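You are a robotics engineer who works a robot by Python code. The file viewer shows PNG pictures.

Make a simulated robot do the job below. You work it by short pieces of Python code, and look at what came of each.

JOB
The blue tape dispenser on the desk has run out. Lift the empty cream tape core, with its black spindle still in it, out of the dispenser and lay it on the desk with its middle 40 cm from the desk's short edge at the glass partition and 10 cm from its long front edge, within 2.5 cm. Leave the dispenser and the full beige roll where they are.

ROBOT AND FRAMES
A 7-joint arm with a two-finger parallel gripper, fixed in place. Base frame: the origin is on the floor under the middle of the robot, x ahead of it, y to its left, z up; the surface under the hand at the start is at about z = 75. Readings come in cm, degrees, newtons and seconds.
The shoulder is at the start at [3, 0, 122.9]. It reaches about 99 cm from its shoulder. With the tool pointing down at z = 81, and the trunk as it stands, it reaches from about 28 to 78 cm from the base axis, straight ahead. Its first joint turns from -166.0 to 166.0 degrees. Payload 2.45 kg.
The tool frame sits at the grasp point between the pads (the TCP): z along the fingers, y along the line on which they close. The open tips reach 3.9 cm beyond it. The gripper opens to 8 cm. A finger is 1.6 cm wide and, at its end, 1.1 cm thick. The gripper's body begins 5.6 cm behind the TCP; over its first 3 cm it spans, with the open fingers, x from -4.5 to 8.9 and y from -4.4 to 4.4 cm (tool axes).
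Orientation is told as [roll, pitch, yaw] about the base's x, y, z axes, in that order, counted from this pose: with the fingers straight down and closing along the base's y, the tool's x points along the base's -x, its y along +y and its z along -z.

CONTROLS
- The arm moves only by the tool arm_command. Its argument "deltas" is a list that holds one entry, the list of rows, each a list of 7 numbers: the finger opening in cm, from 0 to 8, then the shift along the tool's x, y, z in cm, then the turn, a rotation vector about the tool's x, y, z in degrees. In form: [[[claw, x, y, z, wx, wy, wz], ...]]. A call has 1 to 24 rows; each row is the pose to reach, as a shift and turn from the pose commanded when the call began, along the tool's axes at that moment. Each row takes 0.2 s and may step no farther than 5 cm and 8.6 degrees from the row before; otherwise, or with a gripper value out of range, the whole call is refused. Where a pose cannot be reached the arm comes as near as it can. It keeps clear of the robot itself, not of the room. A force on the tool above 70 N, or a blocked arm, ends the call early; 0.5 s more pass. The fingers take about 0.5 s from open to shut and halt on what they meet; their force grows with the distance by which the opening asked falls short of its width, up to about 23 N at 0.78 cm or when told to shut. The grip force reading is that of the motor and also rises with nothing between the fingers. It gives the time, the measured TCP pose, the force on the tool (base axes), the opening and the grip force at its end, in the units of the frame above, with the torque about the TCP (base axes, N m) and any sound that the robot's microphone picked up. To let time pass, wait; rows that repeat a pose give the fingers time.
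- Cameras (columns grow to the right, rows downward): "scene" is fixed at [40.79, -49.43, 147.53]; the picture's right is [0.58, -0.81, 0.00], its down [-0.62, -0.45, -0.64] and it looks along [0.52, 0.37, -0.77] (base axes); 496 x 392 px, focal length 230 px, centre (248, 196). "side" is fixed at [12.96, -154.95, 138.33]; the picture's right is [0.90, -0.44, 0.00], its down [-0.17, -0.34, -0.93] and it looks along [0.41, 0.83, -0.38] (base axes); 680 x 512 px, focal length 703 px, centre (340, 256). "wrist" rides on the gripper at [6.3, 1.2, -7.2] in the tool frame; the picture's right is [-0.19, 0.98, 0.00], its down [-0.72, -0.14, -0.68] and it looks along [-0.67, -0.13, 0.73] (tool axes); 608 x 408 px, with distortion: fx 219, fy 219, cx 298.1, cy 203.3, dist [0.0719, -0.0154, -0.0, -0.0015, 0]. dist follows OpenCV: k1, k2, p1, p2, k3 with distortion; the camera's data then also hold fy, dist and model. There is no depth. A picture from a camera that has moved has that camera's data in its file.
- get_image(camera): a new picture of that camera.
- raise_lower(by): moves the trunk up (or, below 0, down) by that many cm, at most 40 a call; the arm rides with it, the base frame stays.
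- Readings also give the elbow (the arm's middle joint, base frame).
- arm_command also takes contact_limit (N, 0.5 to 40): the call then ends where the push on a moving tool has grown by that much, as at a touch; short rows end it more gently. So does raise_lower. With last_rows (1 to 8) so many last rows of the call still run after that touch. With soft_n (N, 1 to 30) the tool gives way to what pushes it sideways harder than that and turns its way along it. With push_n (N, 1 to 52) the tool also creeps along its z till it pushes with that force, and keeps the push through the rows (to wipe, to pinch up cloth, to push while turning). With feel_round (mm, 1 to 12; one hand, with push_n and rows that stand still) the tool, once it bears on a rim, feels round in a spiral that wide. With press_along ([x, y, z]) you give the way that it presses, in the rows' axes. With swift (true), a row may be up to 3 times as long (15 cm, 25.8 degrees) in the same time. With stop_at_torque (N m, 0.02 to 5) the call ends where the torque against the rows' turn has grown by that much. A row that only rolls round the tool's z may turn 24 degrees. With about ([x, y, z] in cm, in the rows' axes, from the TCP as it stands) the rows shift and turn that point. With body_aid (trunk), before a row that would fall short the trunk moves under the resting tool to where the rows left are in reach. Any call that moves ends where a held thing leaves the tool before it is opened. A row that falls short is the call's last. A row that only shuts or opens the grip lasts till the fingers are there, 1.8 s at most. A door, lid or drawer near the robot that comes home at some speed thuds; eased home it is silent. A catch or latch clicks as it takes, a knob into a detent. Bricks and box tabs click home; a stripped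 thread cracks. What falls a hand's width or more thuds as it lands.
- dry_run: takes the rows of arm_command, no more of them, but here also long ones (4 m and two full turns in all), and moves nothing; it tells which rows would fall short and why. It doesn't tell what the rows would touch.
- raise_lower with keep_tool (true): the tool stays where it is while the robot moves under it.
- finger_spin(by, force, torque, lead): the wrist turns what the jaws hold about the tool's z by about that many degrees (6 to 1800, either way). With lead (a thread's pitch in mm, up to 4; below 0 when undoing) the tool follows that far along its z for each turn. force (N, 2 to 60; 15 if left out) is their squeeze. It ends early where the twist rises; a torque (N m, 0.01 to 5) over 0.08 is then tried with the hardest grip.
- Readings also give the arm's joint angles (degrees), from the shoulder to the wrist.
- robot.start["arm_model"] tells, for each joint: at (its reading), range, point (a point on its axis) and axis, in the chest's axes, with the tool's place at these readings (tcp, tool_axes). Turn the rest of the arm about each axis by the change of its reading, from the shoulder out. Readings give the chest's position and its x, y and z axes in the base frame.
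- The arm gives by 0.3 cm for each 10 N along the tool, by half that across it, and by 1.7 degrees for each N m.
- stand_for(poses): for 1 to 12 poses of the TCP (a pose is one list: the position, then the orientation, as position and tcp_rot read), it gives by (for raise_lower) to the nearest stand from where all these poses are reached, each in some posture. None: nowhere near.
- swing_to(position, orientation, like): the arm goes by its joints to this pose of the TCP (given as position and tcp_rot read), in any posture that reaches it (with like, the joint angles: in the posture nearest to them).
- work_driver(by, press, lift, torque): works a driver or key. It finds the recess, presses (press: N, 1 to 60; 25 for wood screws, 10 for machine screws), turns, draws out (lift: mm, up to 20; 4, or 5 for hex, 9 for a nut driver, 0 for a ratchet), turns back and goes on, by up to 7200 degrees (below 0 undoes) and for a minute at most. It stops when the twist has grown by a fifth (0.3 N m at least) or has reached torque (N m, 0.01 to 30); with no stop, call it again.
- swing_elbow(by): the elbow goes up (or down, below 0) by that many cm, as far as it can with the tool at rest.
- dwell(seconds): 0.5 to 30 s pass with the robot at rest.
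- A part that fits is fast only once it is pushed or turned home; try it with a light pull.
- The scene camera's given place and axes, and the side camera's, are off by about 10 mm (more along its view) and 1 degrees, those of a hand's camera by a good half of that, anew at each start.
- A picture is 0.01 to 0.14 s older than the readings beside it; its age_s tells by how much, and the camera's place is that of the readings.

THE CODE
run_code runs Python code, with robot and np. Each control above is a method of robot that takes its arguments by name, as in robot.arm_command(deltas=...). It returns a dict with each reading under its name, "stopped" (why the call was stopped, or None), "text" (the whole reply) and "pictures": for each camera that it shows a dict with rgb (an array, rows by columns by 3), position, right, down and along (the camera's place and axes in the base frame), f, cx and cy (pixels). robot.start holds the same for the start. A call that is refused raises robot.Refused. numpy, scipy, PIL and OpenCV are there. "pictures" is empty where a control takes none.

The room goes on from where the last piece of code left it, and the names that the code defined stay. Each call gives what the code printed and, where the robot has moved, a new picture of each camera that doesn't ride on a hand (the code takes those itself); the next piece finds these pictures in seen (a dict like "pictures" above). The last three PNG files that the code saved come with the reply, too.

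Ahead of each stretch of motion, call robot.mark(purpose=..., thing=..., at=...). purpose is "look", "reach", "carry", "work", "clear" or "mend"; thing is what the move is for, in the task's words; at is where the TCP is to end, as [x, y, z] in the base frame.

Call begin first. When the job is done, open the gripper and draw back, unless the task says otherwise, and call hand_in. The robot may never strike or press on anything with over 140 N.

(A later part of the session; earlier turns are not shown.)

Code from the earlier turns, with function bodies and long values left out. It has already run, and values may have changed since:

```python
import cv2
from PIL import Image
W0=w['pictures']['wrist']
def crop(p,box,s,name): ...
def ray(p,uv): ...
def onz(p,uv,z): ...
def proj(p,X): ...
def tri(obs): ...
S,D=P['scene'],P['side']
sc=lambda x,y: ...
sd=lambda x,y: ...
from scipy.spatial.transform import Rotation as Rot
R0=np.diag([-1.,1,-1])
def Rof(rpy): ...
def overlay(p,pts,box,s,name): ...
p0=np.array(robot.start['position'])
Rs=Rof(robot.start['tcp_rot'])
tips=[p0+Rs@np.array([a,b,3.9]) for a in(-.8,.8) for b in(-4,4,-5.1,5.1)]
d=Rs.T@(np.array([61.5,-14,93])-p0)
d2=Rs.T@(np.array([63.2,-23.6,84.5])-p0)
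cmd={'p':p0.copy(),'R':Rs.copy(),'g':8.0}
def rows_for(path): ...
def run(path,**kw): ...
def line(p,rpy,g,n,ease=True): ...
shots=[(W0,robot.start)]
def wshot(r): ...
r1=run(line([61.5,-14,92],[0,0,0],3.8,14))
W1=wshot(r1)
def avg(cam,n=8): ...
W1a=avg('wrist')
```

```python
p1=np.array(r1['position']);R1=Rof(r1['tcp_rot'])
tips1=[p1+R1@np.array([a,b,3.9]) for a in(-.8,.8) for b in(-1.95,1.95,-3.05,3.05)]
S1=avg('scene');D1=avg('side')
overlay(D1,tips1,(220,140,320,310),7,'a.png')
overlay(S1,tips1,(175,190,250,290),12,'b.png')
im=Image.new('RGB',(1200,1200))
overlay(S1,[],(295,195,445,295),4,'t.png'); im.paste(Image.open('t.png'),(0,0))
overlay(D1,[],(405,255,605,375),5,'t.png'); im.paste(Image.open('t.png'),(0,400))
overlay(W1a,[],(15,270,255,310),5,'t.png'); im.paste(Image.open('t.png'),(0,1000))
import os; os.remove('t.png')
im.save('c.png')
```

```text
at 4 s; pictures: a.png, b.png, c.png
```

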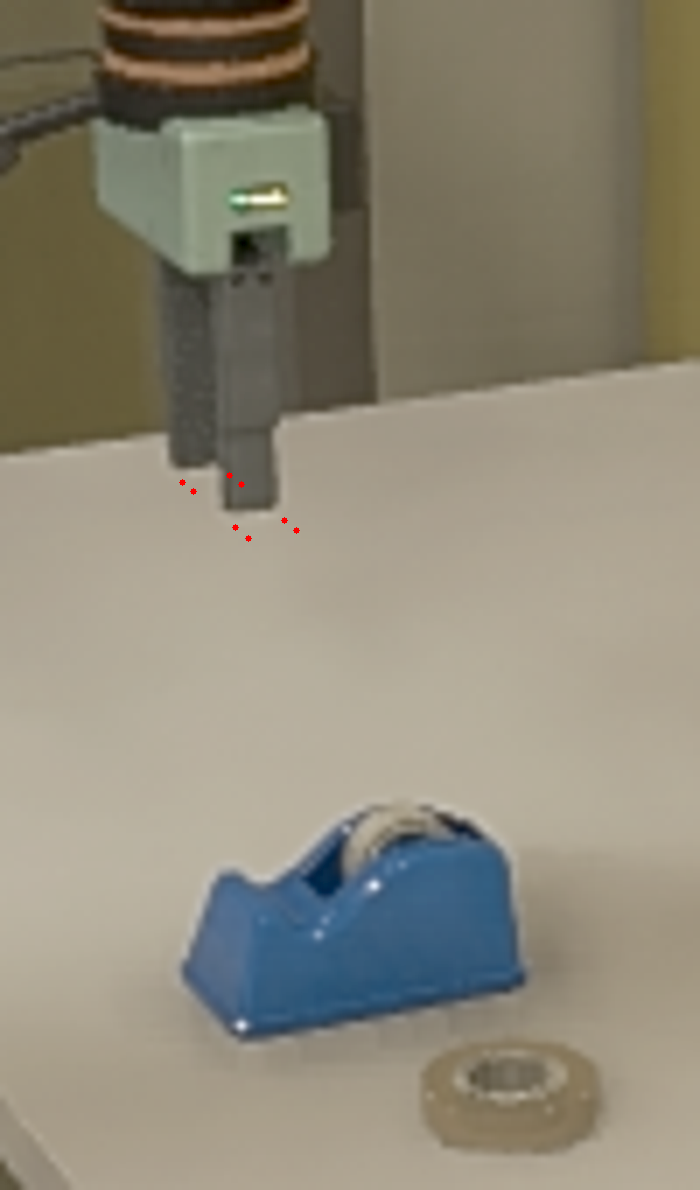

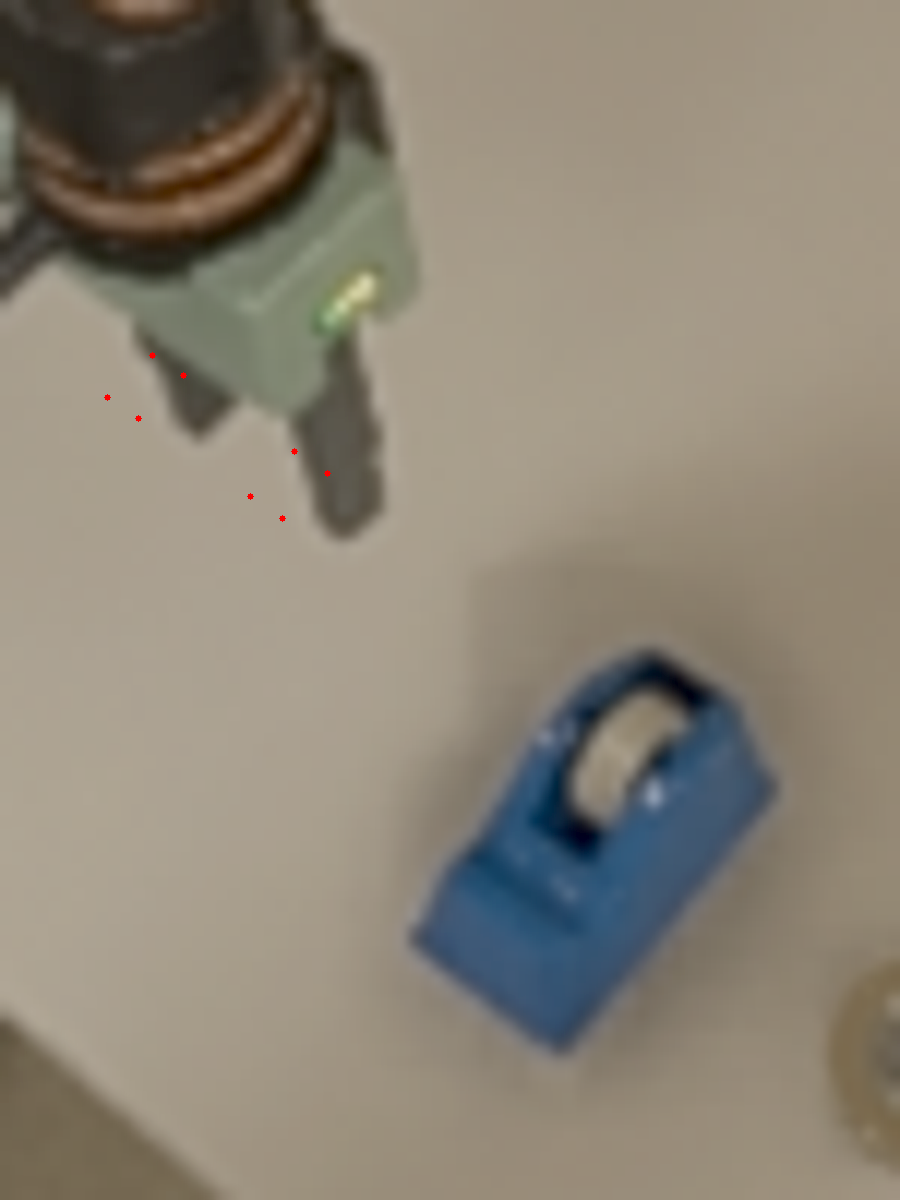

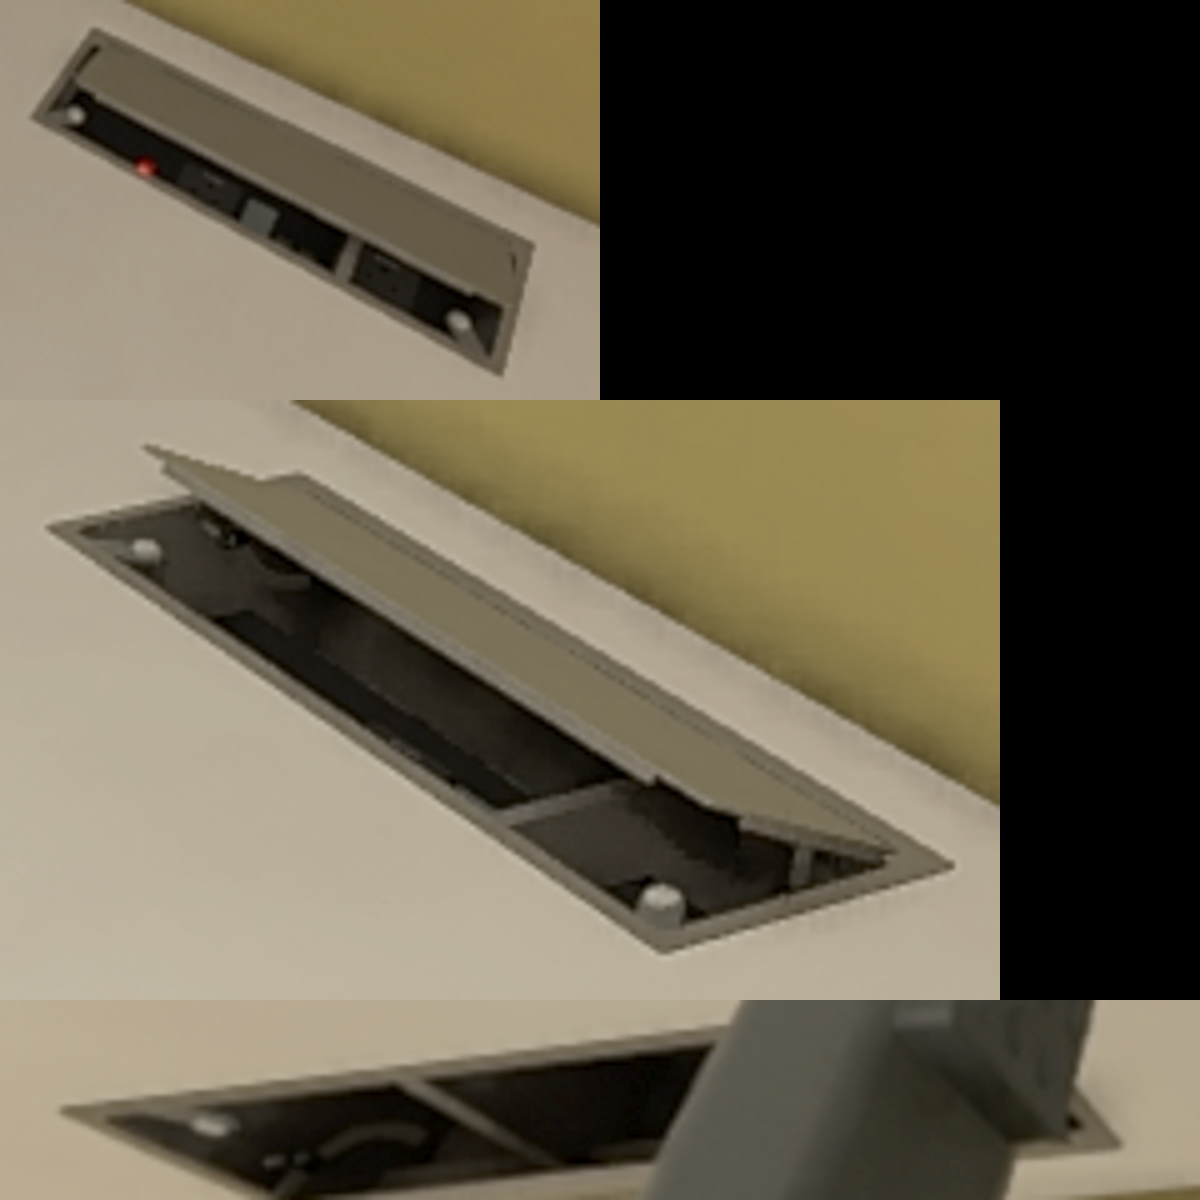

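```python
from scipy.optimize import least_squares
C=lambda x0,y0,s:(lambda x,y:(x0+x/s,y0+y/s))
def axes(p): return np.stack([p['right'],p['down'],p['along']],1)
Rcw=R1.T@axes(W1); tcw=R1.T@(W1['position']-p1)
print(tcw, Rs.T@(W0['position']-p0))
def toolpose(w):
    R=axes(w)@Rcw.T; u,_,vt=np.linalg.svd(R); R=u@vt
    return w['position']-R@tcw,R
def corr(p,d):
    A=axes(p); q=dict(p); B=A@Rot.from_rotvec(d[3:],degrees=True).as_matrix()
    q['position']=p['position']+A@d[:3]; q['right'],q['down'],q['along']=B.T; return q
views={'S':S1,'D':D1,'W0':W0,'W1':W1a}
poses={0:(p0,Rs,8.01),1:(p1,R1,3.91)}
w0f=C(130,100,4); w1f=C(180,130,6); w0d=C(0,115,10); w1d=C(150,30,8); w1c=C(180,95,14)
s0g=C(60,125,12); d0g=C(140,70,10); s1g=C(175,190,12); d1g=C(220,140,7)
sb=C(295,195,4); db=C(405,255-80,5); wb=C(15,270-200,5); s0=C(80,120,6); d0=C(140,170,5)
# pad obs: (pose, side, near(+1)/far, tip(1)/base(0), uv)
pad=[(0,-1,1,1,w0f(325,210)),(0,-1,-1,1,w0f(373,298)),(0,-1,1,0,w0f(110,590)),(0,-1,-1,0,w0f(213,672)),(0,1,1,1,w0f(965,95)),(0,1,1,0,w0f(1168,445)),(0,1,-1,0,w0f(1137,572)),
(1,-1,1,1,w1f(388,178)),(1,-1,-1,1,w1f(449,315)),(1,-1,1,0,w1f(150,870)),(1,-1,-1,0,w1f(290,1005)),(1,1,1,1,w1f(908,86)),(1,1,1,0,w1f(1057,765)),(1,1,-1,0,w1f(1063,930))]
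pts={'boxFL':[('S',sb(30,118)),('D',db(46,527)),('W1',wb(1123,1146))],
'boxFR':[('S',sb(502,377)),('D',db(665,954)),('W1',wb(58,1110))],
'boxBL':[('S',sb(94,27)),('D',db(300,474))],
'boxBR':[('S',sb(535,244)),('D',db(957,865))],
'roll':[('S',sc(690,570)),('D',sd(695,642)),('W1',(120.3,135.8))],
'pockFL':[('W0',w0d(260,490)),('W1',w1c(465,130)),('S',s1g(535,820)),('D',sd(335,312))],
'pockFR':[('W0',w0d(128,512)),('W1',w1c(132,192)),('S',s1g(590,860))],
'notchL':[('W0',w0d(372,708)),('W1',w1c(632,683))],
'pockBR':[('W0',w0d(460,842)),('W1',w1c(495,1048))],
}
cornF=[('S',s0(106,522)),('D',d0(79,221))]
cornB=[('S',s0(727,99)),('D',d0(1030,90)),('W0',w0f(1017,687)),('W1',(578,286))]
front=[('S',(311,391)),('S',s0(752,1080)),('D',(388,511)),('D',d0(525,750)),('W0',(0,63)),('W0',(272,0))]
front=[front[i] for i in (0,1,2,4,5)]
short=[('W0',(425,0)),('W0',w0f(1117,0)),('W0',w0f(1097,130)),('W0',w0f(1052,420))]
led=[(0,'S',s0g(378,297)),(0,'D',d0g(430,314)),(1,'S',s1g(350,298)),(1,'D',d1g(260,198))]
ftip=[(0,'D',d0g(466,787)),(1,'D',d1g(251,510)),(0,'S',s0g(618,672)),(1,'S',s1g(362,528))]
def build():
    x={'cS':np.zeros(6),'cD':np.zeros(6),'cW':np.zeros(6),'desk':np.array([49.4,35,75,0,60.]),'pad':np.array([.8,4.5,0.]),'led':np.array([0,-4,-7.])}
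    for k in poses: x['tz%d'%k]=np.array([3.9 if k==0 else 2.8])
    for k,o in pts.items(): x[k]=tri([(views[v],uv) for v,uv in o])[0]
    return x
def solve(extra=None,x0=None,verbose=True):
    x=build()
    if x0: x.update(x0)
    keys=list(x); sz=[len(x[k]) for k in keys]
    un=lambda v:dict(zip(keys,np.split(v,np.cumsum(sz)[:-1])))
    def res(v,show=False):
        x=un(v); V={k:corr(p,x['c'+k[0]]) for k,p in views.items()}; r=[]
        def add(n,e):
            r.append(np.atleast_1d(e))
            if show: print(n,np.atleast_1d(e))
        add('pS',x['cS']/[1,1,1.5,1,1,1]);add('pD',x['cD']/[1,1,1.5,1,1,1]);add('pW',x['cW']/.6)
        add('tz',(x['tz0']-3.9)/.07); add('z',(x['desk'][2]-75)/.5); add('padoff',x['pad'][2]/.1)
        for k,sd_,nf,tp,uv in pad:
            p,R=toolpose(views['W%d'%k]); g=poses[k][2]
            X=p+R@np.array([nf*x['pad'][0],sd_*(g/2+x['pad'][2]),x['tz%d'%k][0]-(1-tp)*x['pad'][1]])
            add('pad%d'%k,(proj(V['W%d'%k],X)[0]-uv)/.8)
        for k,o in pts.items():
            for v_,uv in o: add(k+v_,(proj(V[v_],x[k])[0]-uv)/.6)
            if k.startswith('box'): add(k+'z',(x[k][2]-x['desk'][2]-.15)/.15)
        dx,dy,dz,a,L=x['desk']; a=np.radians(a); ex=np.array([np.cos(a),np.sin(a),0]); ey=np.array([-np.sin(a),np.cos(a),0]); c=np.array([dx,dy,dz])
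        for v_,uv in cornF: add('cF'+v_,(proj(V[v_],c)[0]-uv)/.6)
        for v_,uv in cornB: add('cB'+v_,(proj(V[v_],c+L*ex)[0]-uv)/.6)
        for lst,e in((front,ey),(short,ex)):
            for v_,uv in lst:
                n=np.cross(c-V[v_]['position'],e); n/=np.linalg.norm(n); add('edge'+v_,n@ray(V[v_],uv)*V[v_]['f']/.8)
        for k,v_,uv in led:
            p,R,g=poses[k]; add('led'+v_,(proj(V[v_],p+R@x['led'])[0]-uv)/.5)
        add('ledx',x['led'][0]/.1)
        for k,v_,uv in ftip:
            p,R,g=poses[k]; add('ftip'+v_,(proj(V[v_],p+R@np.array([0,-g/2-.95,x['tz%d'%k][0]]))[0]-uv)/.8)
        if extra: extra(x,V,add)
        return np.concatenate(r)
    s=least_squares(res,np.concatenate([x[k] for k in keys]),loss='soft_l1',f_scale=1.5)
    res(s.x,verbose); x=un(s.x); sd_=un(np.sqrt(np.diag(np.linalg.pinv(s.jac.T@s.jac))))
    for k in keys: print(k,x[k],'+-',sd_[k])
    return x,{k:corr(p,x['c'+k[0]]) for k,p in views.items()}
X,V=solve()
```

```text
[ 6.49  1.38 -7.15] [ 6.29  1.35 -7.2 ]
pS [-0.78 -0.26  0.    1.03 -0.97 -0.45]
pD [ 0.14  0.19 -0.94  0.27  0.21 -0.42]
pW [ 0.47  0.1   1.69 -0.    0.39 -0.31]
tz [-0.08]
z [-0.03]
padoff [0.78]
pad0 [ 0.49 -0.17]
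pad0 [0.27 0.34]
pad0 [ 0.47 -2.89]
pad0 [-1.31  0.52]
pad0 [ 0.2  -0.02]
pad0 [0.64 0.65]
pad0 [ 0.   -0.14]
pad1 [ 0.36 -0.57]
pad1 [0.08 0.81]
pad1 [ 0.75 -1.09]
pad1 [-1.9  -0.15]
pad1 [-0.55  0.27]
pad1 [-0.11  0.5 ]
pad1 [-0.19  0.53]
boxFLS [ -9.33 -15.34]
boxFLD [  1.7  -12.75]
boxFLW1 [ -2.06 -43.04]
boxFLz [-0.64]
boxFRS [0.33 0.85]
boxFRD [-0.41  0.12]
boxFRW1 [0.43 0.91]
boxFRz [-0.19]
boxBLS [-0.23 -0.03]
boxBLD [0.1 0.2]
boxBLz [0.21]
boxBRS [-0.01 -0.31]
boxBRD [-0.07  0.34]
boxBRz [0.32]
rollS [-0.34  0.47]
rollD [-0.74  0.39]
rollW1 [0.03 0.57]
pockFLW0 [0.19 0.13]
pockFLW1 [-0.11 -0.04]
pockFLS [-0.62  0.7 ]
pockFLD [ 0.35 -0.29]
pockFRW0 [-0.21  0.38]
pockFRW1 [ 0.31 -0.03]
pockFRS [0.06 1.2 ]
notchLW0 [0.1  0.47]
notchLW1 [-0.06 -0.27]
pockBRW0 [-0.01 -0.07]
pockBRW1 [0.01 0.04]
cFS [-0.02 -0.25]
cFD [-0.34 -0.43]
cBS [0.87 0.14]
cBD [-0.03  0.64]
cBW0 [-0.35  0.33]
cBW1 [ 0.01 -0.53]
edgeS [-0.98]
edgeS [-0.75]
edgeD [0.04]
edgeW0 [0.35]
edgeW0 [0.28]
edgeW0 [0.63]
edgeW0 [-0.02]
edgeW0 [-0.24]
edgeW0 [0.05]
ledS [-0.32  0.07]
ledD [-0.75  0.16]
ledS [0.22 0.  ]
ledD [ 0.36 -0.05]
ledx [-0.38]
ftipD [-0.01  0.56]
ftipD [0.57 0.05]
ftipS [ 0.51 -0.05]
ftipS [ 0.62 -0.69]
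cS [-0.78 -0.26  0.    1.03 -0.97 -0.45] +- [0.32 0.35 0.24 0.25 0.21 0.12]
cD [ 0.14  0.19 -1.42  0.27  0.21 -0.42] +- [0.4  0.42 0.7  0.16 0.14 0.14]
cW [ 0.28  0.06  1.01 -0.    0.24 -0.18] +- [0.02 0.07 0.1  0.17 0.09 0.08]
desk [50.23 35.08 74.99 -0.09 60.09] +- [0.13 0.12 0.17 0.12 0.21]
pad [0.72 5.92 0.08] +- [0.01 0.06 0.02]
led [-0.04 -4.42 -7.82] +- [0.08 0.24 0.17]
tz0 [3.89] +- [0.07]
tz1 [2.63] +- [0.07]
boxFL [ 94.06 -32.02  75.04] +- [0.33 0.27 0.24]
boxFR [ 91.42 -76.3   75.11] +- [0.2  0.27 0.18]
boxBL [105.18 -35.8   75.17] +- [0.31 0.27 0.21]
boxBR [105.28 -76.2   75.18] +- [0.32 0.31 0.2 ]
roll [ 63.41 -32.7   76.21] +- [0.08 0.12 0.16]
pockFL [ 61.41 -20.94  78.43] +- [0.07 0.07 0.14]
pockFR [ 61.4  -23.08  78.49] +- [0.07 0.1  0.18]
notchL [ 64.28 -20.72  80.11] +- [0.09 0.1  0.18]
pockBR [ 67.26 -23.31  79.25] +- [0.11 0.12 0.19]
at 4 s; pictures: none, as the robot has not moved
```

```python
Rcw=Rs.T@axes(W0); tcw=Rs.T@(W0['position']-p0)
print(toolpose(W1)[0],toolpose(W1a)[0],Rot.from_matrix(toolpose(W1a)[1]@R0).as_euler('xyz',degrees=True))
poses[1]=(*toolpose(W1a),3.91)
pts['boxBL'].append(pts['boxFL'].pop())
X,V=solve()
```

```text
[ 61.53 -13.94  91.99] [ 61.53 -13.94  91.99] [0.01 0.25 0.09]
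pS [-0.76 -0.18  0.02  0.9  -1.01 -0.24]
pD [-0.06  0.19 -0.7   0.23  0.19 -0.22]
pW [ 0.42 -0.25  1.52 -0.1   0.3  -0.32]
tz [-0.11]
z [-0.08]
padoff [0.78]
pad0 [ 0.06 -0.15]
pad0 [-0.07  0.35]
pad0 [ 0.65 -2.31]
pad0 [-1.04  0.91]
pad0 [-0.11 -0.31]
pad0 [0.56 0.65]
pad0 [-0.12 -0.33]
pad1 [ 0.1 -0.6]
pad1 [-0.11  0.75]
pad1 [ 1.31 -0.73]
pad1 [-1.37 -0.04]
pad1 [-0.8   0.07]
pad1 [0.11 0.5 ]
pad1 [-0.03  0.28]
boxFLS [-0.12  0.1 ]
boxFLD [ 0.08 -0.02]
boxFLz [0.02]
boxFRS [0.23 0.22]
boxFRD [ 0.04 -0.42]
boxFRW1 [ 0.05 -0.24]
boxFRz [-0.21]
boxBLS [-0.45 -0.18]
boxBLD [ 0.18 -0.09]
boxBLW1 [-0.22 -0.1 ]
boxBLz [-0.06]
boxBRS [ 0.08 -0.24]
boxBRD [-0.08  0.19]
boxBRz [0.13]
rollS [-0.4   0.11]
rollD [-0.5   0.45]
rollW1 [-0.03  0.43]
pockFLW0 [0.31 0.09]
pockFLW1 [-0.25 -0.05]
pockFLS [-0.8   0.47]
pockFLD [ 0.35 -0.34]
pockFRW0 [-0.08  0.36]
pockFRW1 [ 0.17 -0.03]
pockFRS [-0.14  0.92]
notchLW0 [0.09 0.42]
notchLW1 [-0.06 -0.25]
pockBRW0 [-0.03 -0.14]
pockBRW1 [0.02 0.09]
cFS [-0.13 -0.01]
cFD [-0.43 -0.03]
cBS [ 0.37 -0.21]
cBD [ 0.07 -0.02]
cBW0 [-0.63  0.18]
cBW1 [ 0.11 -0.44]
edgeS [-1.22]
edgeS [-0.82]
edgeD [0.19]
edgeW0 [0.3]
edgeW0 [0.02]
edgeW0 [0.69]
edgeW0 [-0.03]
edgeW0 [-0.28]
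edgeW0 [-0.07]
ledS [-0.11  0.  ]
ledD [-0.24 -0.15]
ledS [-0.08  0.29]
ledD [0.11 0.06]
ledx [-0.36]
ftipD [0.4  0.28]
ftipD [0.35 0.11]
ftipS [ 0.56 -0.39]
ftipS [ 0.33 -0.68]
cS [-0.76 -0.18  0.03  0.9  -1.01 -0.24] +- [0.31 0.35 0.23 0.24 0.2  0.11]
cD [-0.06  0.19 -1.04  0.23  0.19 -0.22] +- [0.39 0.4  0.67 0.15 0.14 0.13]
cW [ 0.25 -0.15  0.91 -0.06  0.18 -0.19] +- [0.02 0.07 0.1  0.17 0.09 0.08]
desk [50.08 35.05 74.96 -0.16 59.99] +- [0.13 0.12 0.17 0.12 0.21]
pad [0.72 5.92 0.08] +- [0.01 0.06 0.02]
led [-0.04 -4.52 -7.79] +- [0.08 0.23 0.17]
tz0 [3.89] +- [0.07]
tz1 [2.63] +- [0.07]
boxFL [ 90.99 -35.91  75.12] +- [0.23 0.24 0.2 ]
boxFR [ 91.01 -76.25  75.08] +- [0.18 0.26 0.17]
boxBL [104.73 -35.89  75.1 ] +- [0.24 0.16 0.19]
boxBR [104.67 -76.22  75.13] +- [0.3  0.29 0.2 ]
roll [ 63.18 -32.69  76.19] +- [0.08 0.12 0.15]
pockFL [ 61.18 -20.94  78.42] +- [0.07 0.07 0.14]
pockFR [ 61.17 -23.07  78.49] +- [0.07 0.1  0.17]
notchL [ 64.04 -20.71  80.12] +- [0.09 0.1  0.18]
pockBR [ 67.01 -23.29  79.26] +- [0.11 0.12 0.19]
at 4 s; pictures: none, as the robot has not moved
```

```python
coreobs=[('W1',1,w1c(*q)) for q in [(398,430),(393,520),(410,620),(445,720),(500,820),(560,875),(600,885)]]
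coreobs+=[('W1',-1,w1c(*q)) for q in [(250,390),(212,430),(200,510),(213,620),(255,740),(310,840),(380,910)]]
coreobs+=[('W0',1,w0d(*q)) for q in [(255,593),(230,640),(238,700),(285,760)]]
coreobs+=[('W0',-1,w0d(*q)) for q in [(200,590),(160,630),(152,680),(180,740),(250,785)]]
coreobs+=[('D',1,sd(*q)) for q in [(500,180),(440,205),(412,250),(406,285),(550,190)]]
def core_extra(x,V,add):
    c=x['core'][:3]; rad,wd,a=x['core'][3:]; a=np.radians(a); ax=np.array([-np.sin(a),np.cos(a),0]); e=[]
    for v_,s_,uv in coreobs:
        t=np.linspace(0,2*np.pi,361); circ=c+s_*wd/2*ax+rad*(np.outer(np.cos(t),[np.cos(a),np.sin(a),0])+np.outer(np.sin(t),[0,0,1]))
        q=proj(V[v_],circ); i=min(np.argmin(np.linalg.norm((q[:-1]+q[1:])/2-uv,axis=1)),359); d=q[i+1]-q[i]; d/=np.linalg.norm(d)
        w_=np.array(uv)-q[i]; e.append((d[0]*w_[1]-d[1]*w_[0])/.6)
    add('core',np.array(e)); add('coreyaw',x['core'][5]/2)
X,V=solve(core_extra,{**X,'core':np.array([64,-22,79.1,1.65,1.2,0])},False)
def circ(core,s_,n=48):
    c=core[:3]; rad,wd,a=core[3:]; a=np.radians(a); ax=np.array([-np.sin(a),np.cos(a),0]);t=np.linspace(0,2*np.pi,n)
    return c+s_*wd/2*ax+rad*(np.outer(np.cos(t),[np.cos(a),np.sin(a),0])+np.outer(np.sin(t),[0,0,1]))
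cc=np.vstack([circ(X['core'],1),circ(X['core'],-1)])
overlay(V['W1'],cc,(180,95,250,175),12,'a.png')
overlay(V['D'],cc,(240,245,305,295),16,'b.png')
def ony(p,uv,y):
    d=ray(p,uv); return p['position']+d*(y-p['position'][1])/d[1]
yl=X['pockFL'][1]; yr=X['pockFR'][1]
print('left inner top edge'); 
for q in [(465,130),(490,280),(520,430),(555,540),(590,640),(635,740),(680,830),(720,900)]: print(ony(V['W1'],w1c(*q),yl))
print('right inner top edge (side cam)')
for q in [(385,340),(430,300),(470,262),(520,240),(580,236),(640,240)]: print(ony(V['D'],sd(*q),yr))
```

```text
cS [-0.78 -0.2  -0.01  0.89 -0.98 -0.23] +- [0.3  0.35 0.22 0.24 0.19 0.11]
cD [-0.07  0.22 -1.11  0.24  0.2  -0.23] +- [0.38 0.4  0.64 0.15 0.13 0.12]
cW [ 0.26 -0.15  0.9  -0.07  0.16 -0.17] +- [0.01 0.07 0.1  0.16 0.07 0.07]
desk [50.09 35.05 74.97 -0.17 60.01] +- [0.13 0.12 0.16 0.11 0.21]
pad [0.72 5.92 0.08] +- [0.01 0.06 0.02]
led [-0.04 -4.52 -7.8 ] +- [0.08 0.23 0.17]
tz0 [3.89] +- [0.07]
tz1 [2.63] +- [0.07]
boxFL [ 91.   -35.95  75.12] +- [0.23 0.23 0.2 ]
boxFR [ 91.   -76.31  75.09] +- [0.18 0.23 0.17]
boxBL [104.75 -35.93  75.11] +- [0.23 0.15 0.19]
boxBR [104.68 -76.28  75.14] +- [0.29 0.27 0.2 ]
roll [ 63.18 -32.71  76.18] +- [0.08 0.11 0.15]
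pockFL [ 61.17 -20.95  78.43] +- [0.06 0.07 0.14]
pockFR [ 61.15 -23.06  78.51] +- [0.07 0.1  0.16]
notchL [ 64.02 -20.7   80.15] +- [0.08 0.09 0.16]
pockBR [ 66.98 -23.28  79.29] +- [0.1  0.12 0.18]
core [ 64.05 -22.3   79.03   1.72   1.25  -0.6 ] +- [0.06 0.05 0.13 0.04 0.03 1.16]
left inner top edge
[ 61.19 -20.95  78.39]
[ 61.87 -20.95  78.99]
[ 62.59 -20.95  79.53]
[ 63.21 -20.95  79.75]
[ 63.81 -20.95  79.91]
[ 64.51 -20.95  79.94]
[ 65.21 -20.95  79.9 ]
[ 65.82 -20.95  79.8 ]
right inner top edge (side cam)
[ 61.32 -23.06  78.59]
[ 62.22 -23.06  79.22]
[ 63.01 -23.06  79.82]
[ 63.99 -23.06  80.07]
[ 65.17 -23.06  79.94]
[ 66.34 -23.06  79.65]
at 4 s; pictures: a.png, b.png
```

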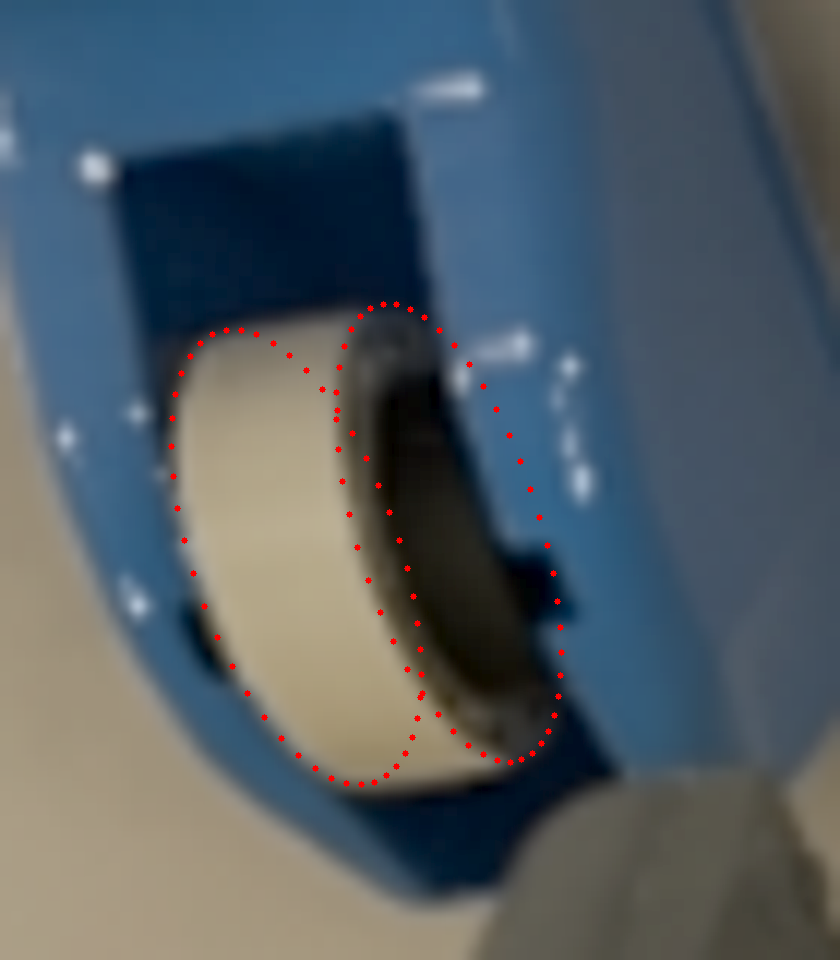

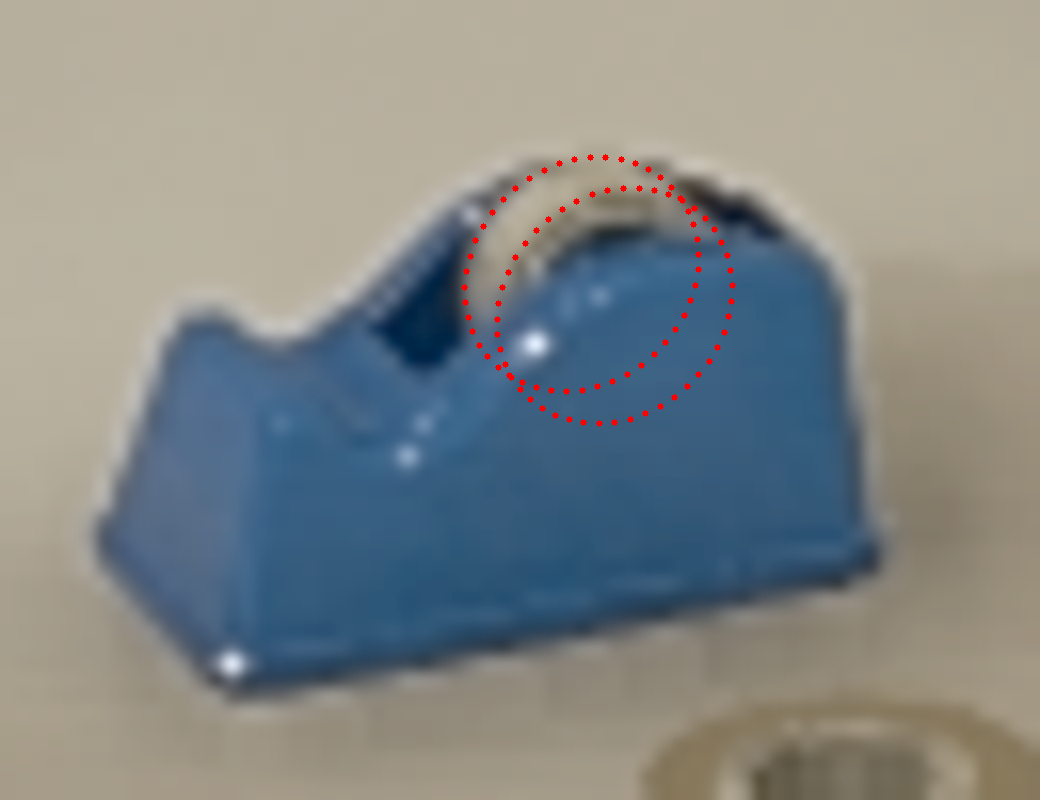

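```python
def bright(p,pts,box,s,name,gam=0.4):
    a=np.asarray(p['rgb'],np.float32)[box[1]:box[3],box[0]:box[2]]
    a=cv2.resize(a,None,fx=s,fy=s,interpolation=cv2.INTER_CUBIC).clip(0,255)
    im=(255*(a/255.)**gam).astype(np.uint8).copy()
    if len(pts):
      for u,v in proj(p,pts): cv2.circle(im,(int((u-box[0])*s),int((v-box[1])*s)),2,(255,0,0),-1)
    Image.fromarray(im).save(name)
hub=X['core'].copy(); hub[3]=1.28
hc=circ(hub,1)
bright(V['W1'],hc,(190,110,240,170),18,'a.png')
bright(V['W0'],hc,(8,160,63,205),18,'b.png')
bright(V['S'],circ(hub,-1),(214,240,244,270),30,'c.png',0.6)
```

```text
at 4 s; pictures: a.png, b.png, c.png
```

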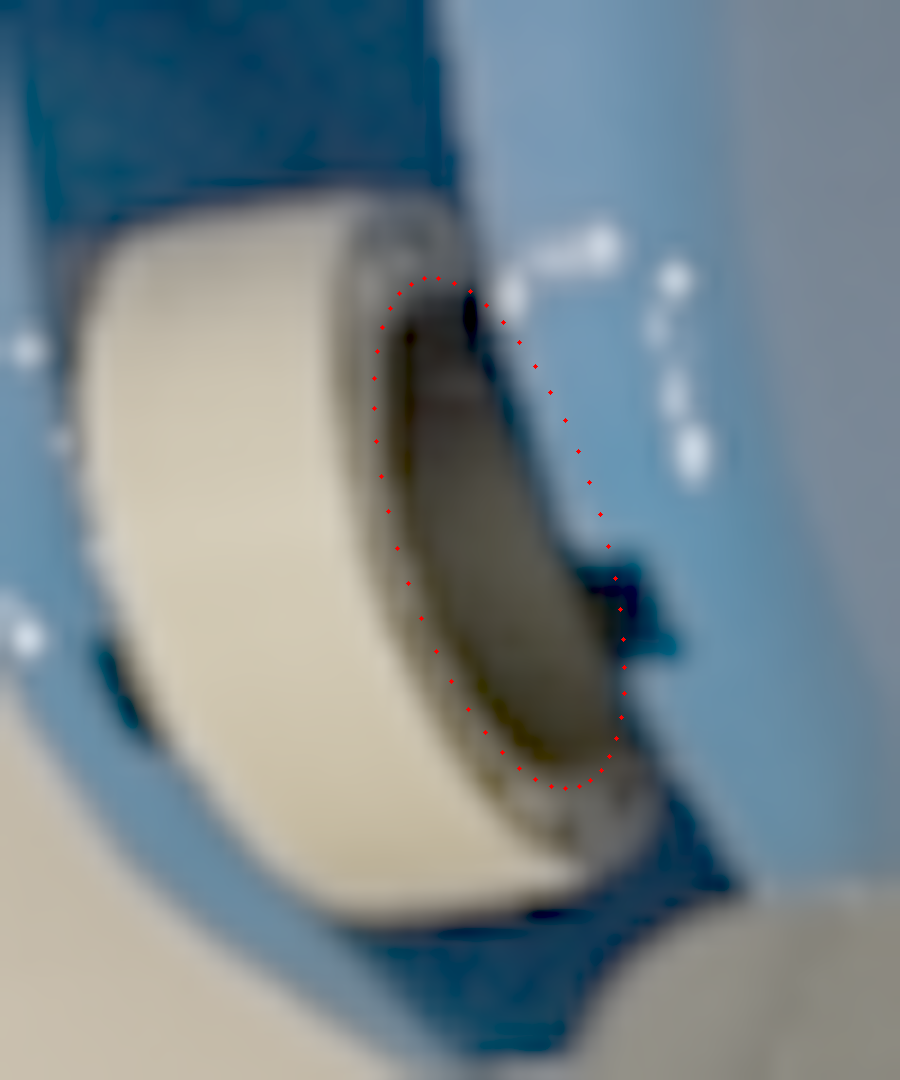

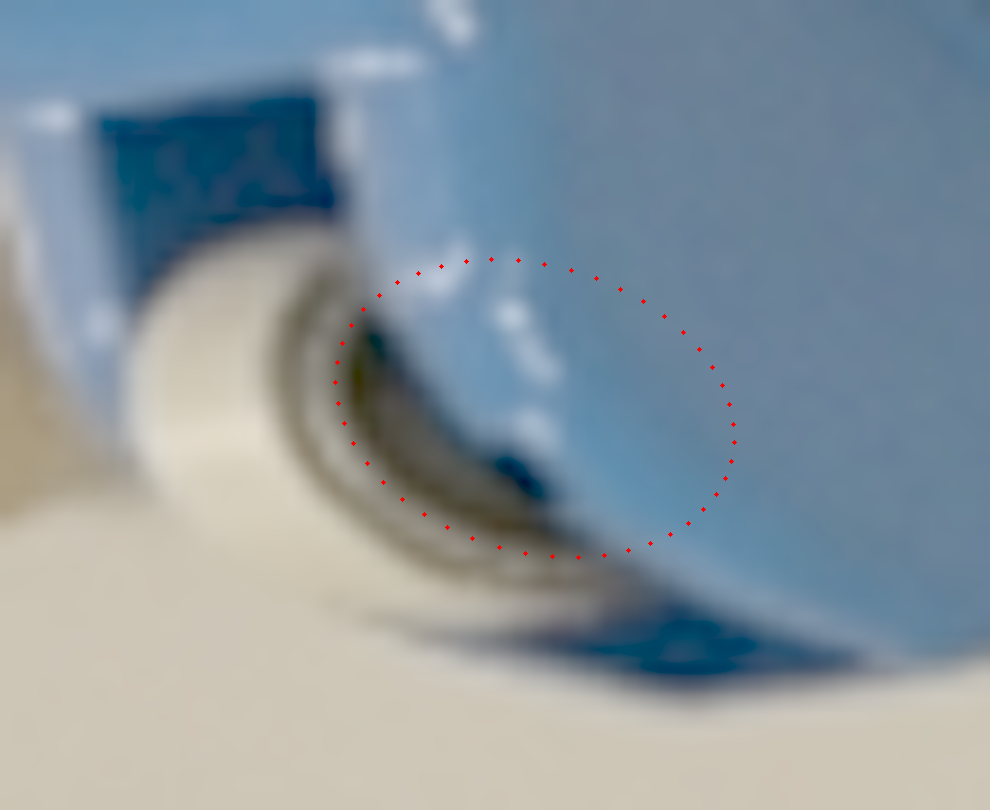

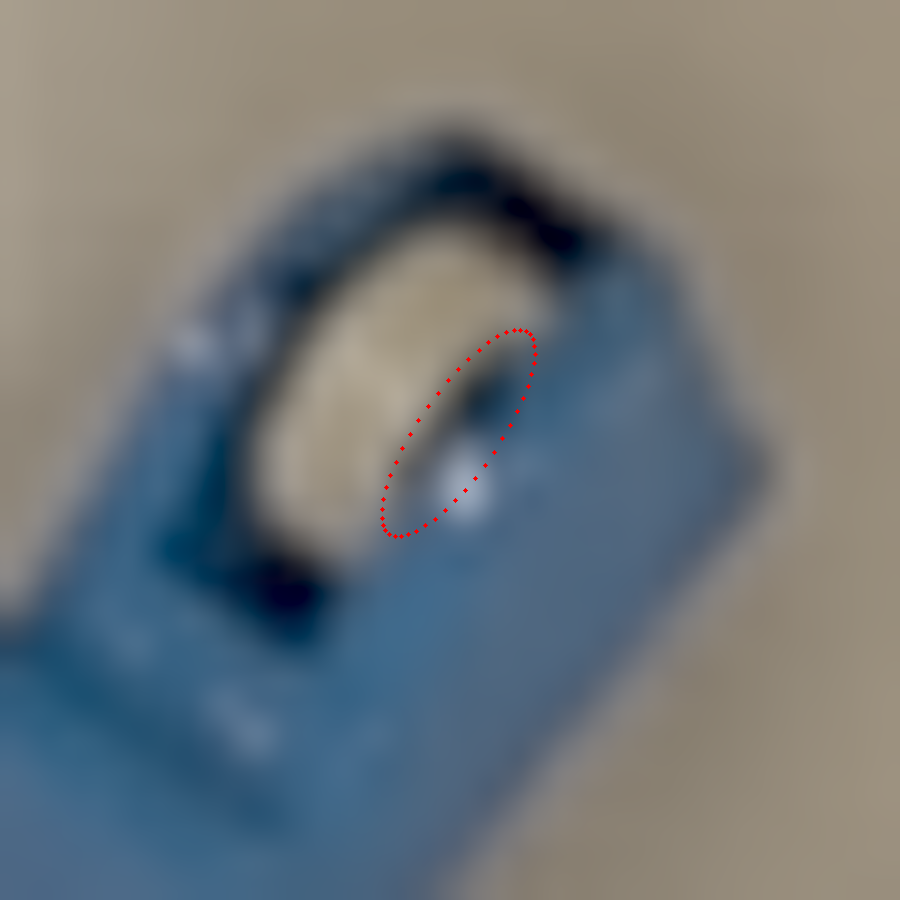

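```python
Rg=Rot.from_euler('y',-8,degrees=True).as_matrix()@Rot.from_euler('z',-90.7,degrees=True).as_matrix()@R0
rpy_g=Rot.from_matrix(Rg@R0).as_euler('xyz',degrees=True); print(rpy_g,Rg)
cg=np.array([64.05,-22.08,79.03])
hover=cg-Rg[:,2]*(2.63+3.2); print(hover)
path=line(hover,rpy_g,3.8,18)
dr=robot.dry_run(deltas=[rows_for(path+[(cg-Rg[:,2]*2.3,Rg,3.8)])])['text']; print(dr)
if 'every row' in dr:
    robot.mark(purpose='reach',thing='empty cream tape core',at=[float(v) for v in hover])
    r2=run(path)
    W2=avg('wrist'); print(toolpose(W2)[0],Rot.from_matrix(toolpose(W2)[1]@R0).as_euler('xyz',degrees=True))
    overlay(corr(W2,X['cW']),cc,(0,0,608,408),2,'a.png')
    overlay(W2,[],(190,50,370,200),7,'b.png')
```

```text
[  8.     0.1  -90.69] [[ 0.01  0.99  0.14]
 [ 1.   -0.01  0.  ]
 [ 0.    0.14 -0.99]]
[ 63.24 -22.08  84.8 ]
every row is in reach
t: 7.9
position: [63.19, -22.0, 84.74]
tcp_rot: [8.1, 0.1, -90.8]
contact_force: [-0.6, 0.3, -0.3]
ft_torque: [-0.02, 0.0, -0.03]
opening: 3.91
grasp_force: 0.1
joint angles: [14.9, 67.5, -9.4, 82.3, 27.4, 25.1, 48.5]
elbow: [40.43, -10.66, 134.98]
joints allow a turn about the tool's z of: [150.0, -280.0]
trunk travel left (down, up): [-25.8, 28.2]
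chest position: [-0.05, -0.02, 122.82]
chest axes: [[1.0, 0.0, -0.0003], [0.0, 1.0, 0.0001], [0.0003, -0.0001, 1.0]]
[ 63.14 -22.06  84.81] [  8.12   0.2  -90.75]
at 8 s; pictures: scene, side, a.png, b.png
```

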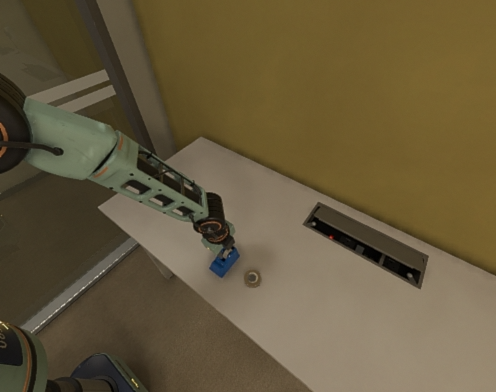

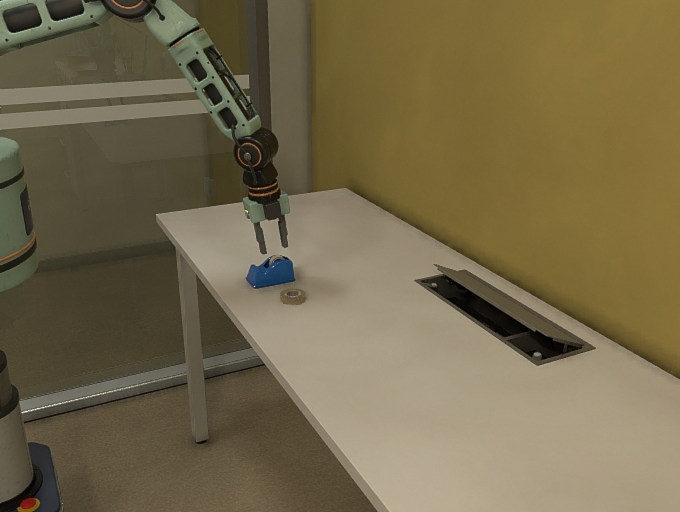

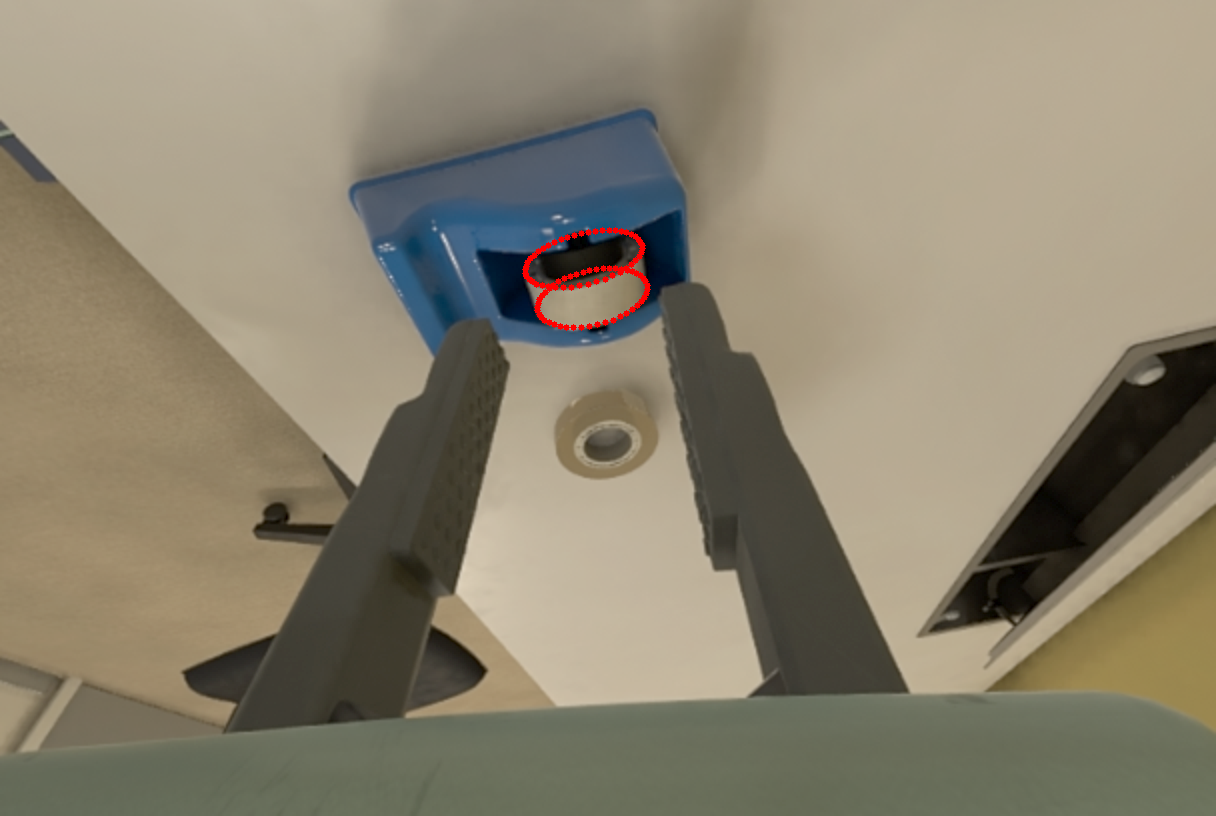

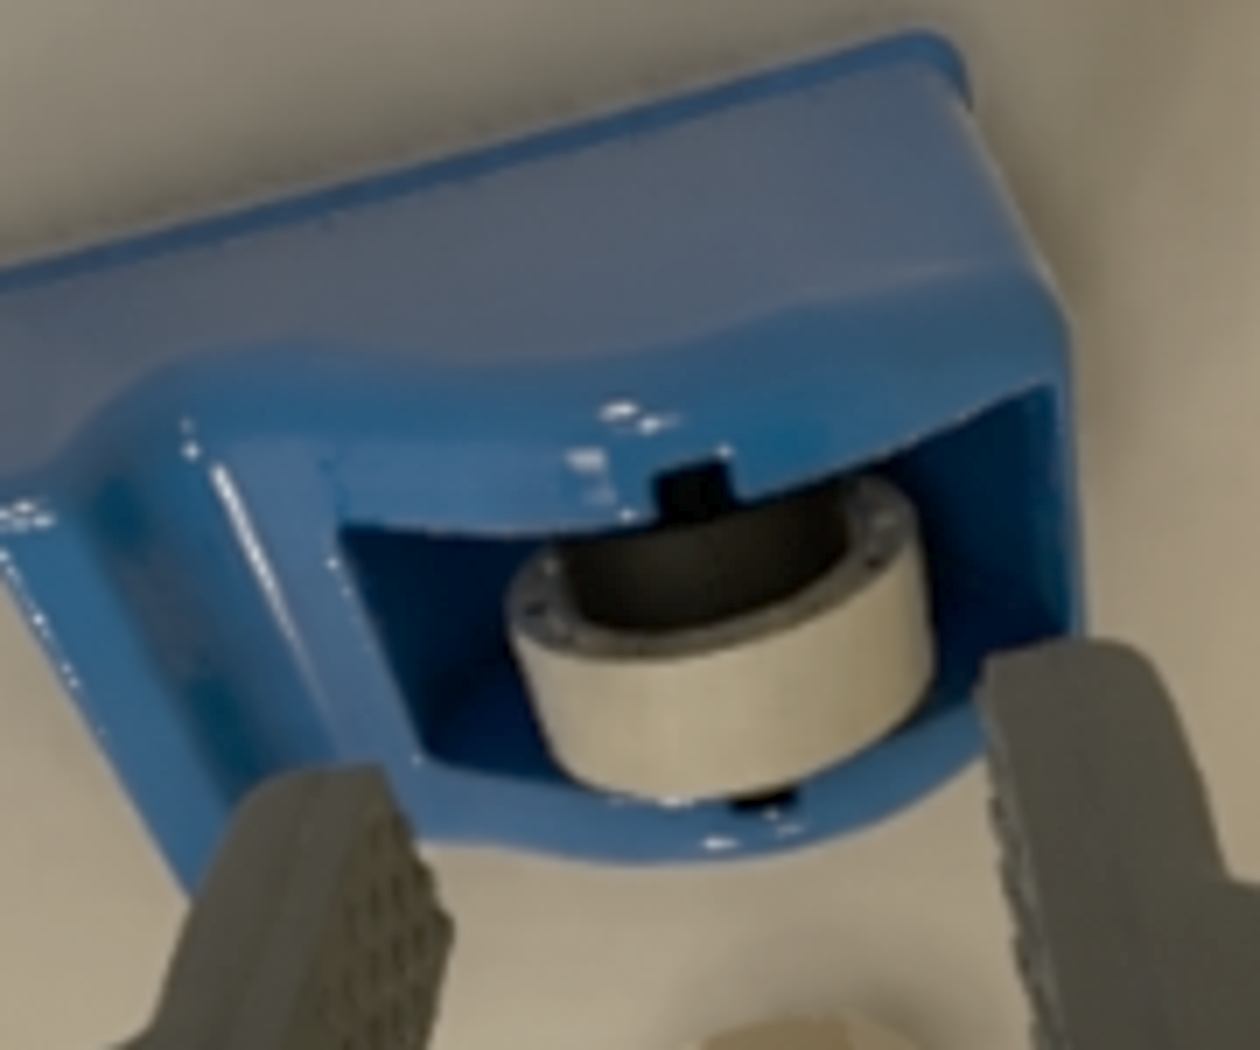

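```python
views['W2']=W2; w2=C(190,50,7)
pts['pockFL'].append(('W2',w2(338,525))); pts['pockFR'].append(('W2',w2(427,757)))
pts['notchL'].append(('W2',w2(694,490))); pts['roll'].append(('W2',(304,221.5)))
pts['nLa']=[('W1',(190+640/18,110+560/18)),('W2',w2(650,474))]
pts['nLb']=[('W1',(190+680/18,110+652/18)),('W2',w2(727,457))]
pts['nRa']=[('W1',(190+88/18,110+652/18)),('W2',w2(733,815))]
pts['nRb']=[('W1',(190+135/18,110+745/18)),('W2',w2(802,803))]
pts['boxFL'].append(('W2',(564.5,172.5))); pts['boxFR'].append(('W2',(458.7,318.7)))
coreobs+=[('W2',1,w2(*q)) for q in [(505,600),(520,635),(570,657),(650,660),(750,640),(840,600),(900,550),(917,510)]]
coreobs+=[('W2',-1,w2(*q)) for q in [(570,775),(620,797),(700,800),(790,780),(870,742),(925,690)]]
X,V=solve(core_extra,X,False)
p2,R2=toolpose(W2)
for k in ['pockFL','pockFR','nLa','nLb','nRa','nRb','pockBR','core']: print(k,R2.T@(X[k][:3]-p2))
for y in (-21,-21.1): print('BL',ony(V['W2'],w2(1052,383),y),R2.T@(ony(V['W2'],w2(1052,383),y)-p2))
print('base edge',onz(V['W2'],w2(0,268),75.2),onz(V['W2'],w2(880,36),75.2))
print('base edge',onz(V['W1'],w1d(600,150),75.2),onz(V['W1'],w1d(862,910),75.2))
```

```text
cS [-0.73 -0.21  0.03  0.84 -1.03 -0.19] +- [0.29 0.34 0.21 0.24 0.18 0.11]
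cD [-0.06  0.22 -0.95  0.23  0.18 -0.17] +- [0.35 0.38 0.61 0.14 0.12 0.12]
cW [ 0.26 -0.13  0.85  0.02  0.16 -0.19] +- [0.01 0.06 0.07 0.13 0.05 0.06]
desk [50.04 35.08 74.93 -0.16 60.  ] +- [0.11 0.1  0.15 0.1  0.21]
pad [0.73 5.96 0.09] +- [0.01 0.04 0.01]
led [-0.04 -4.52 -7.78] +- [0.08 0.23 0.16]
tz0 [3.9] +- [0.07]
tz1 [2.63] +- [0.07]
boxFL [ 90.88 -35.94  75.04] +- [0.15 0.11 0.14]
boxFR [ 90.89 -76.26  75.08] +- [0.15 0.22 0.15]
boxBL [104.67 -35.9   75.08] +- [0.22 0.14 0.17]
boxBR [104.56 -76.23  75.1 ] +- [0.27 0.26 0.18]
roll [ 63.16 -32.72  76.13] +- [0.05 0.1  0.14]
pockFL [ 61.12 -20.93  78.45] +- [0.03 0.04 0.12]
pockFR [ 61.1  -23.07  78.55] +- [0.03 0.06 0.13]
notchL [ 64.01 -20.73  80.13] +- [0.03 0.05 0.14]
pockBR [ 66.95 -23.28  79.31] +- [0.09 0.12 0.16]
nLa [ 63.73 -20.51  80.24] +- [0.03 0.06 0.17]
nLb [ 64.31 -20.59  80.07] +- [0.04 0.07 0.19]
nRa [ 63.7  -23.38  80.3 ] +- [0.04 0.09 0.17]
nRb [ 64.3  -23.53  80.14] +- [0.04 0.1  0.19]
core [ 64.02 -22.29  79.04   1.74   1.26   0.3 ] +- [0.02 0.03 0.11 0.02 0.02 0.76]
pockFL [ 1.08 -2.91  6.01]
pockFR [-1.06 -2.89  5.9 ]
nLa [ 1.55 -0.08  4.61]
nLb [1.47 0.47 4.85]
nRa [-1.33 -0.06  4.54]
nRb [-1.47  0.51  4.79]
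pockBR [-1.19  3.01  5.98]
core [-0.24  0.06  5.84]
BL [ 66.93 -21.    79.26] [1.09 2.96 6.03]
BL [ 67.  -21.1  79. ] [0.99 2.99 6.3 ]
base edge [ 58.5  -19.23  75.2 ] [ 66.64 -19.25  75.2 ]
base edge [ 58.01 -19.24  75.2 ] [ 66.88 -19.28  75.2 ]
at 8 s; pictures: none, as the robot has not moved
```

```python
Rg2=Rot.from_euler('z',0.4,degrees=True).as_matrix()@cmd['R']
ds=[.25,.65,1.1,1.5,1.85,2.15,2.4,2.65,2.85,3.0,3.15,3.27,3.37,3.45]
path=[(cmd['p']+R2@np.array([-.01*min(1,d),.04*min(1,d),d]),Rg2,3.8) for d in ds]
robot.mark(purpose='reach',thing='empty cream tape core',at=[float(v) for v in path[-1][0]])
r3=run(path,contact_limit=3)
W3=avg('wrist'); p3,R3=toolpose(W3); print(p3,R3.T@(X['core'][:3]-p3))
cc=np.vstack([circ(X['core'],1),circ(X['core'],-1)])
overlay(corr(W3,X['cW']),np.vstack([cc,[X[k] for k in ['pockFL','pockFR','nLa','nLb','nRa','nRb']]]),(190,80,390,230),6,'a.png')
overlay(avg('side'),[],(235,215,320,300),12,'b.png')
```

```text
t: 11.6
position: [63.72, -22.09, 81.57]
tcp_rot: [8.1, 0.2, -90.3]
contact_force: [-0.6, 0.5, 1.6]
ft_torque: [-0.02, 0.04, -0.04]
opening: 3.87
grasp_force: 0.1
joint angles: [15.1, 71.8, -9.0, 78.5, 27.5, 24.6, 48.4]
elbow: [41.03, -10.69, 132.0]
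joints allow a turn about the tool's z of: [150.0, -280.0]
trunk travel left (down, up): [-25.8, 28.2]
chest position: [-0.06, -0.01, 122.82]
chest axes: [[1.0, 0.0, -0.0002], [0.0, 1.0, 0.0], [0.0002, 0.0, 1.0]]
stopped in row 14: the force on the tool changed by as much as was asked; the commanded pose now lies on the row's line, as far along as the tool got
[ 63.57 -22.    81.64] [-0.29  0.09  2.64]
at 12 s; pictures: scene, side, a.png, b.png
```

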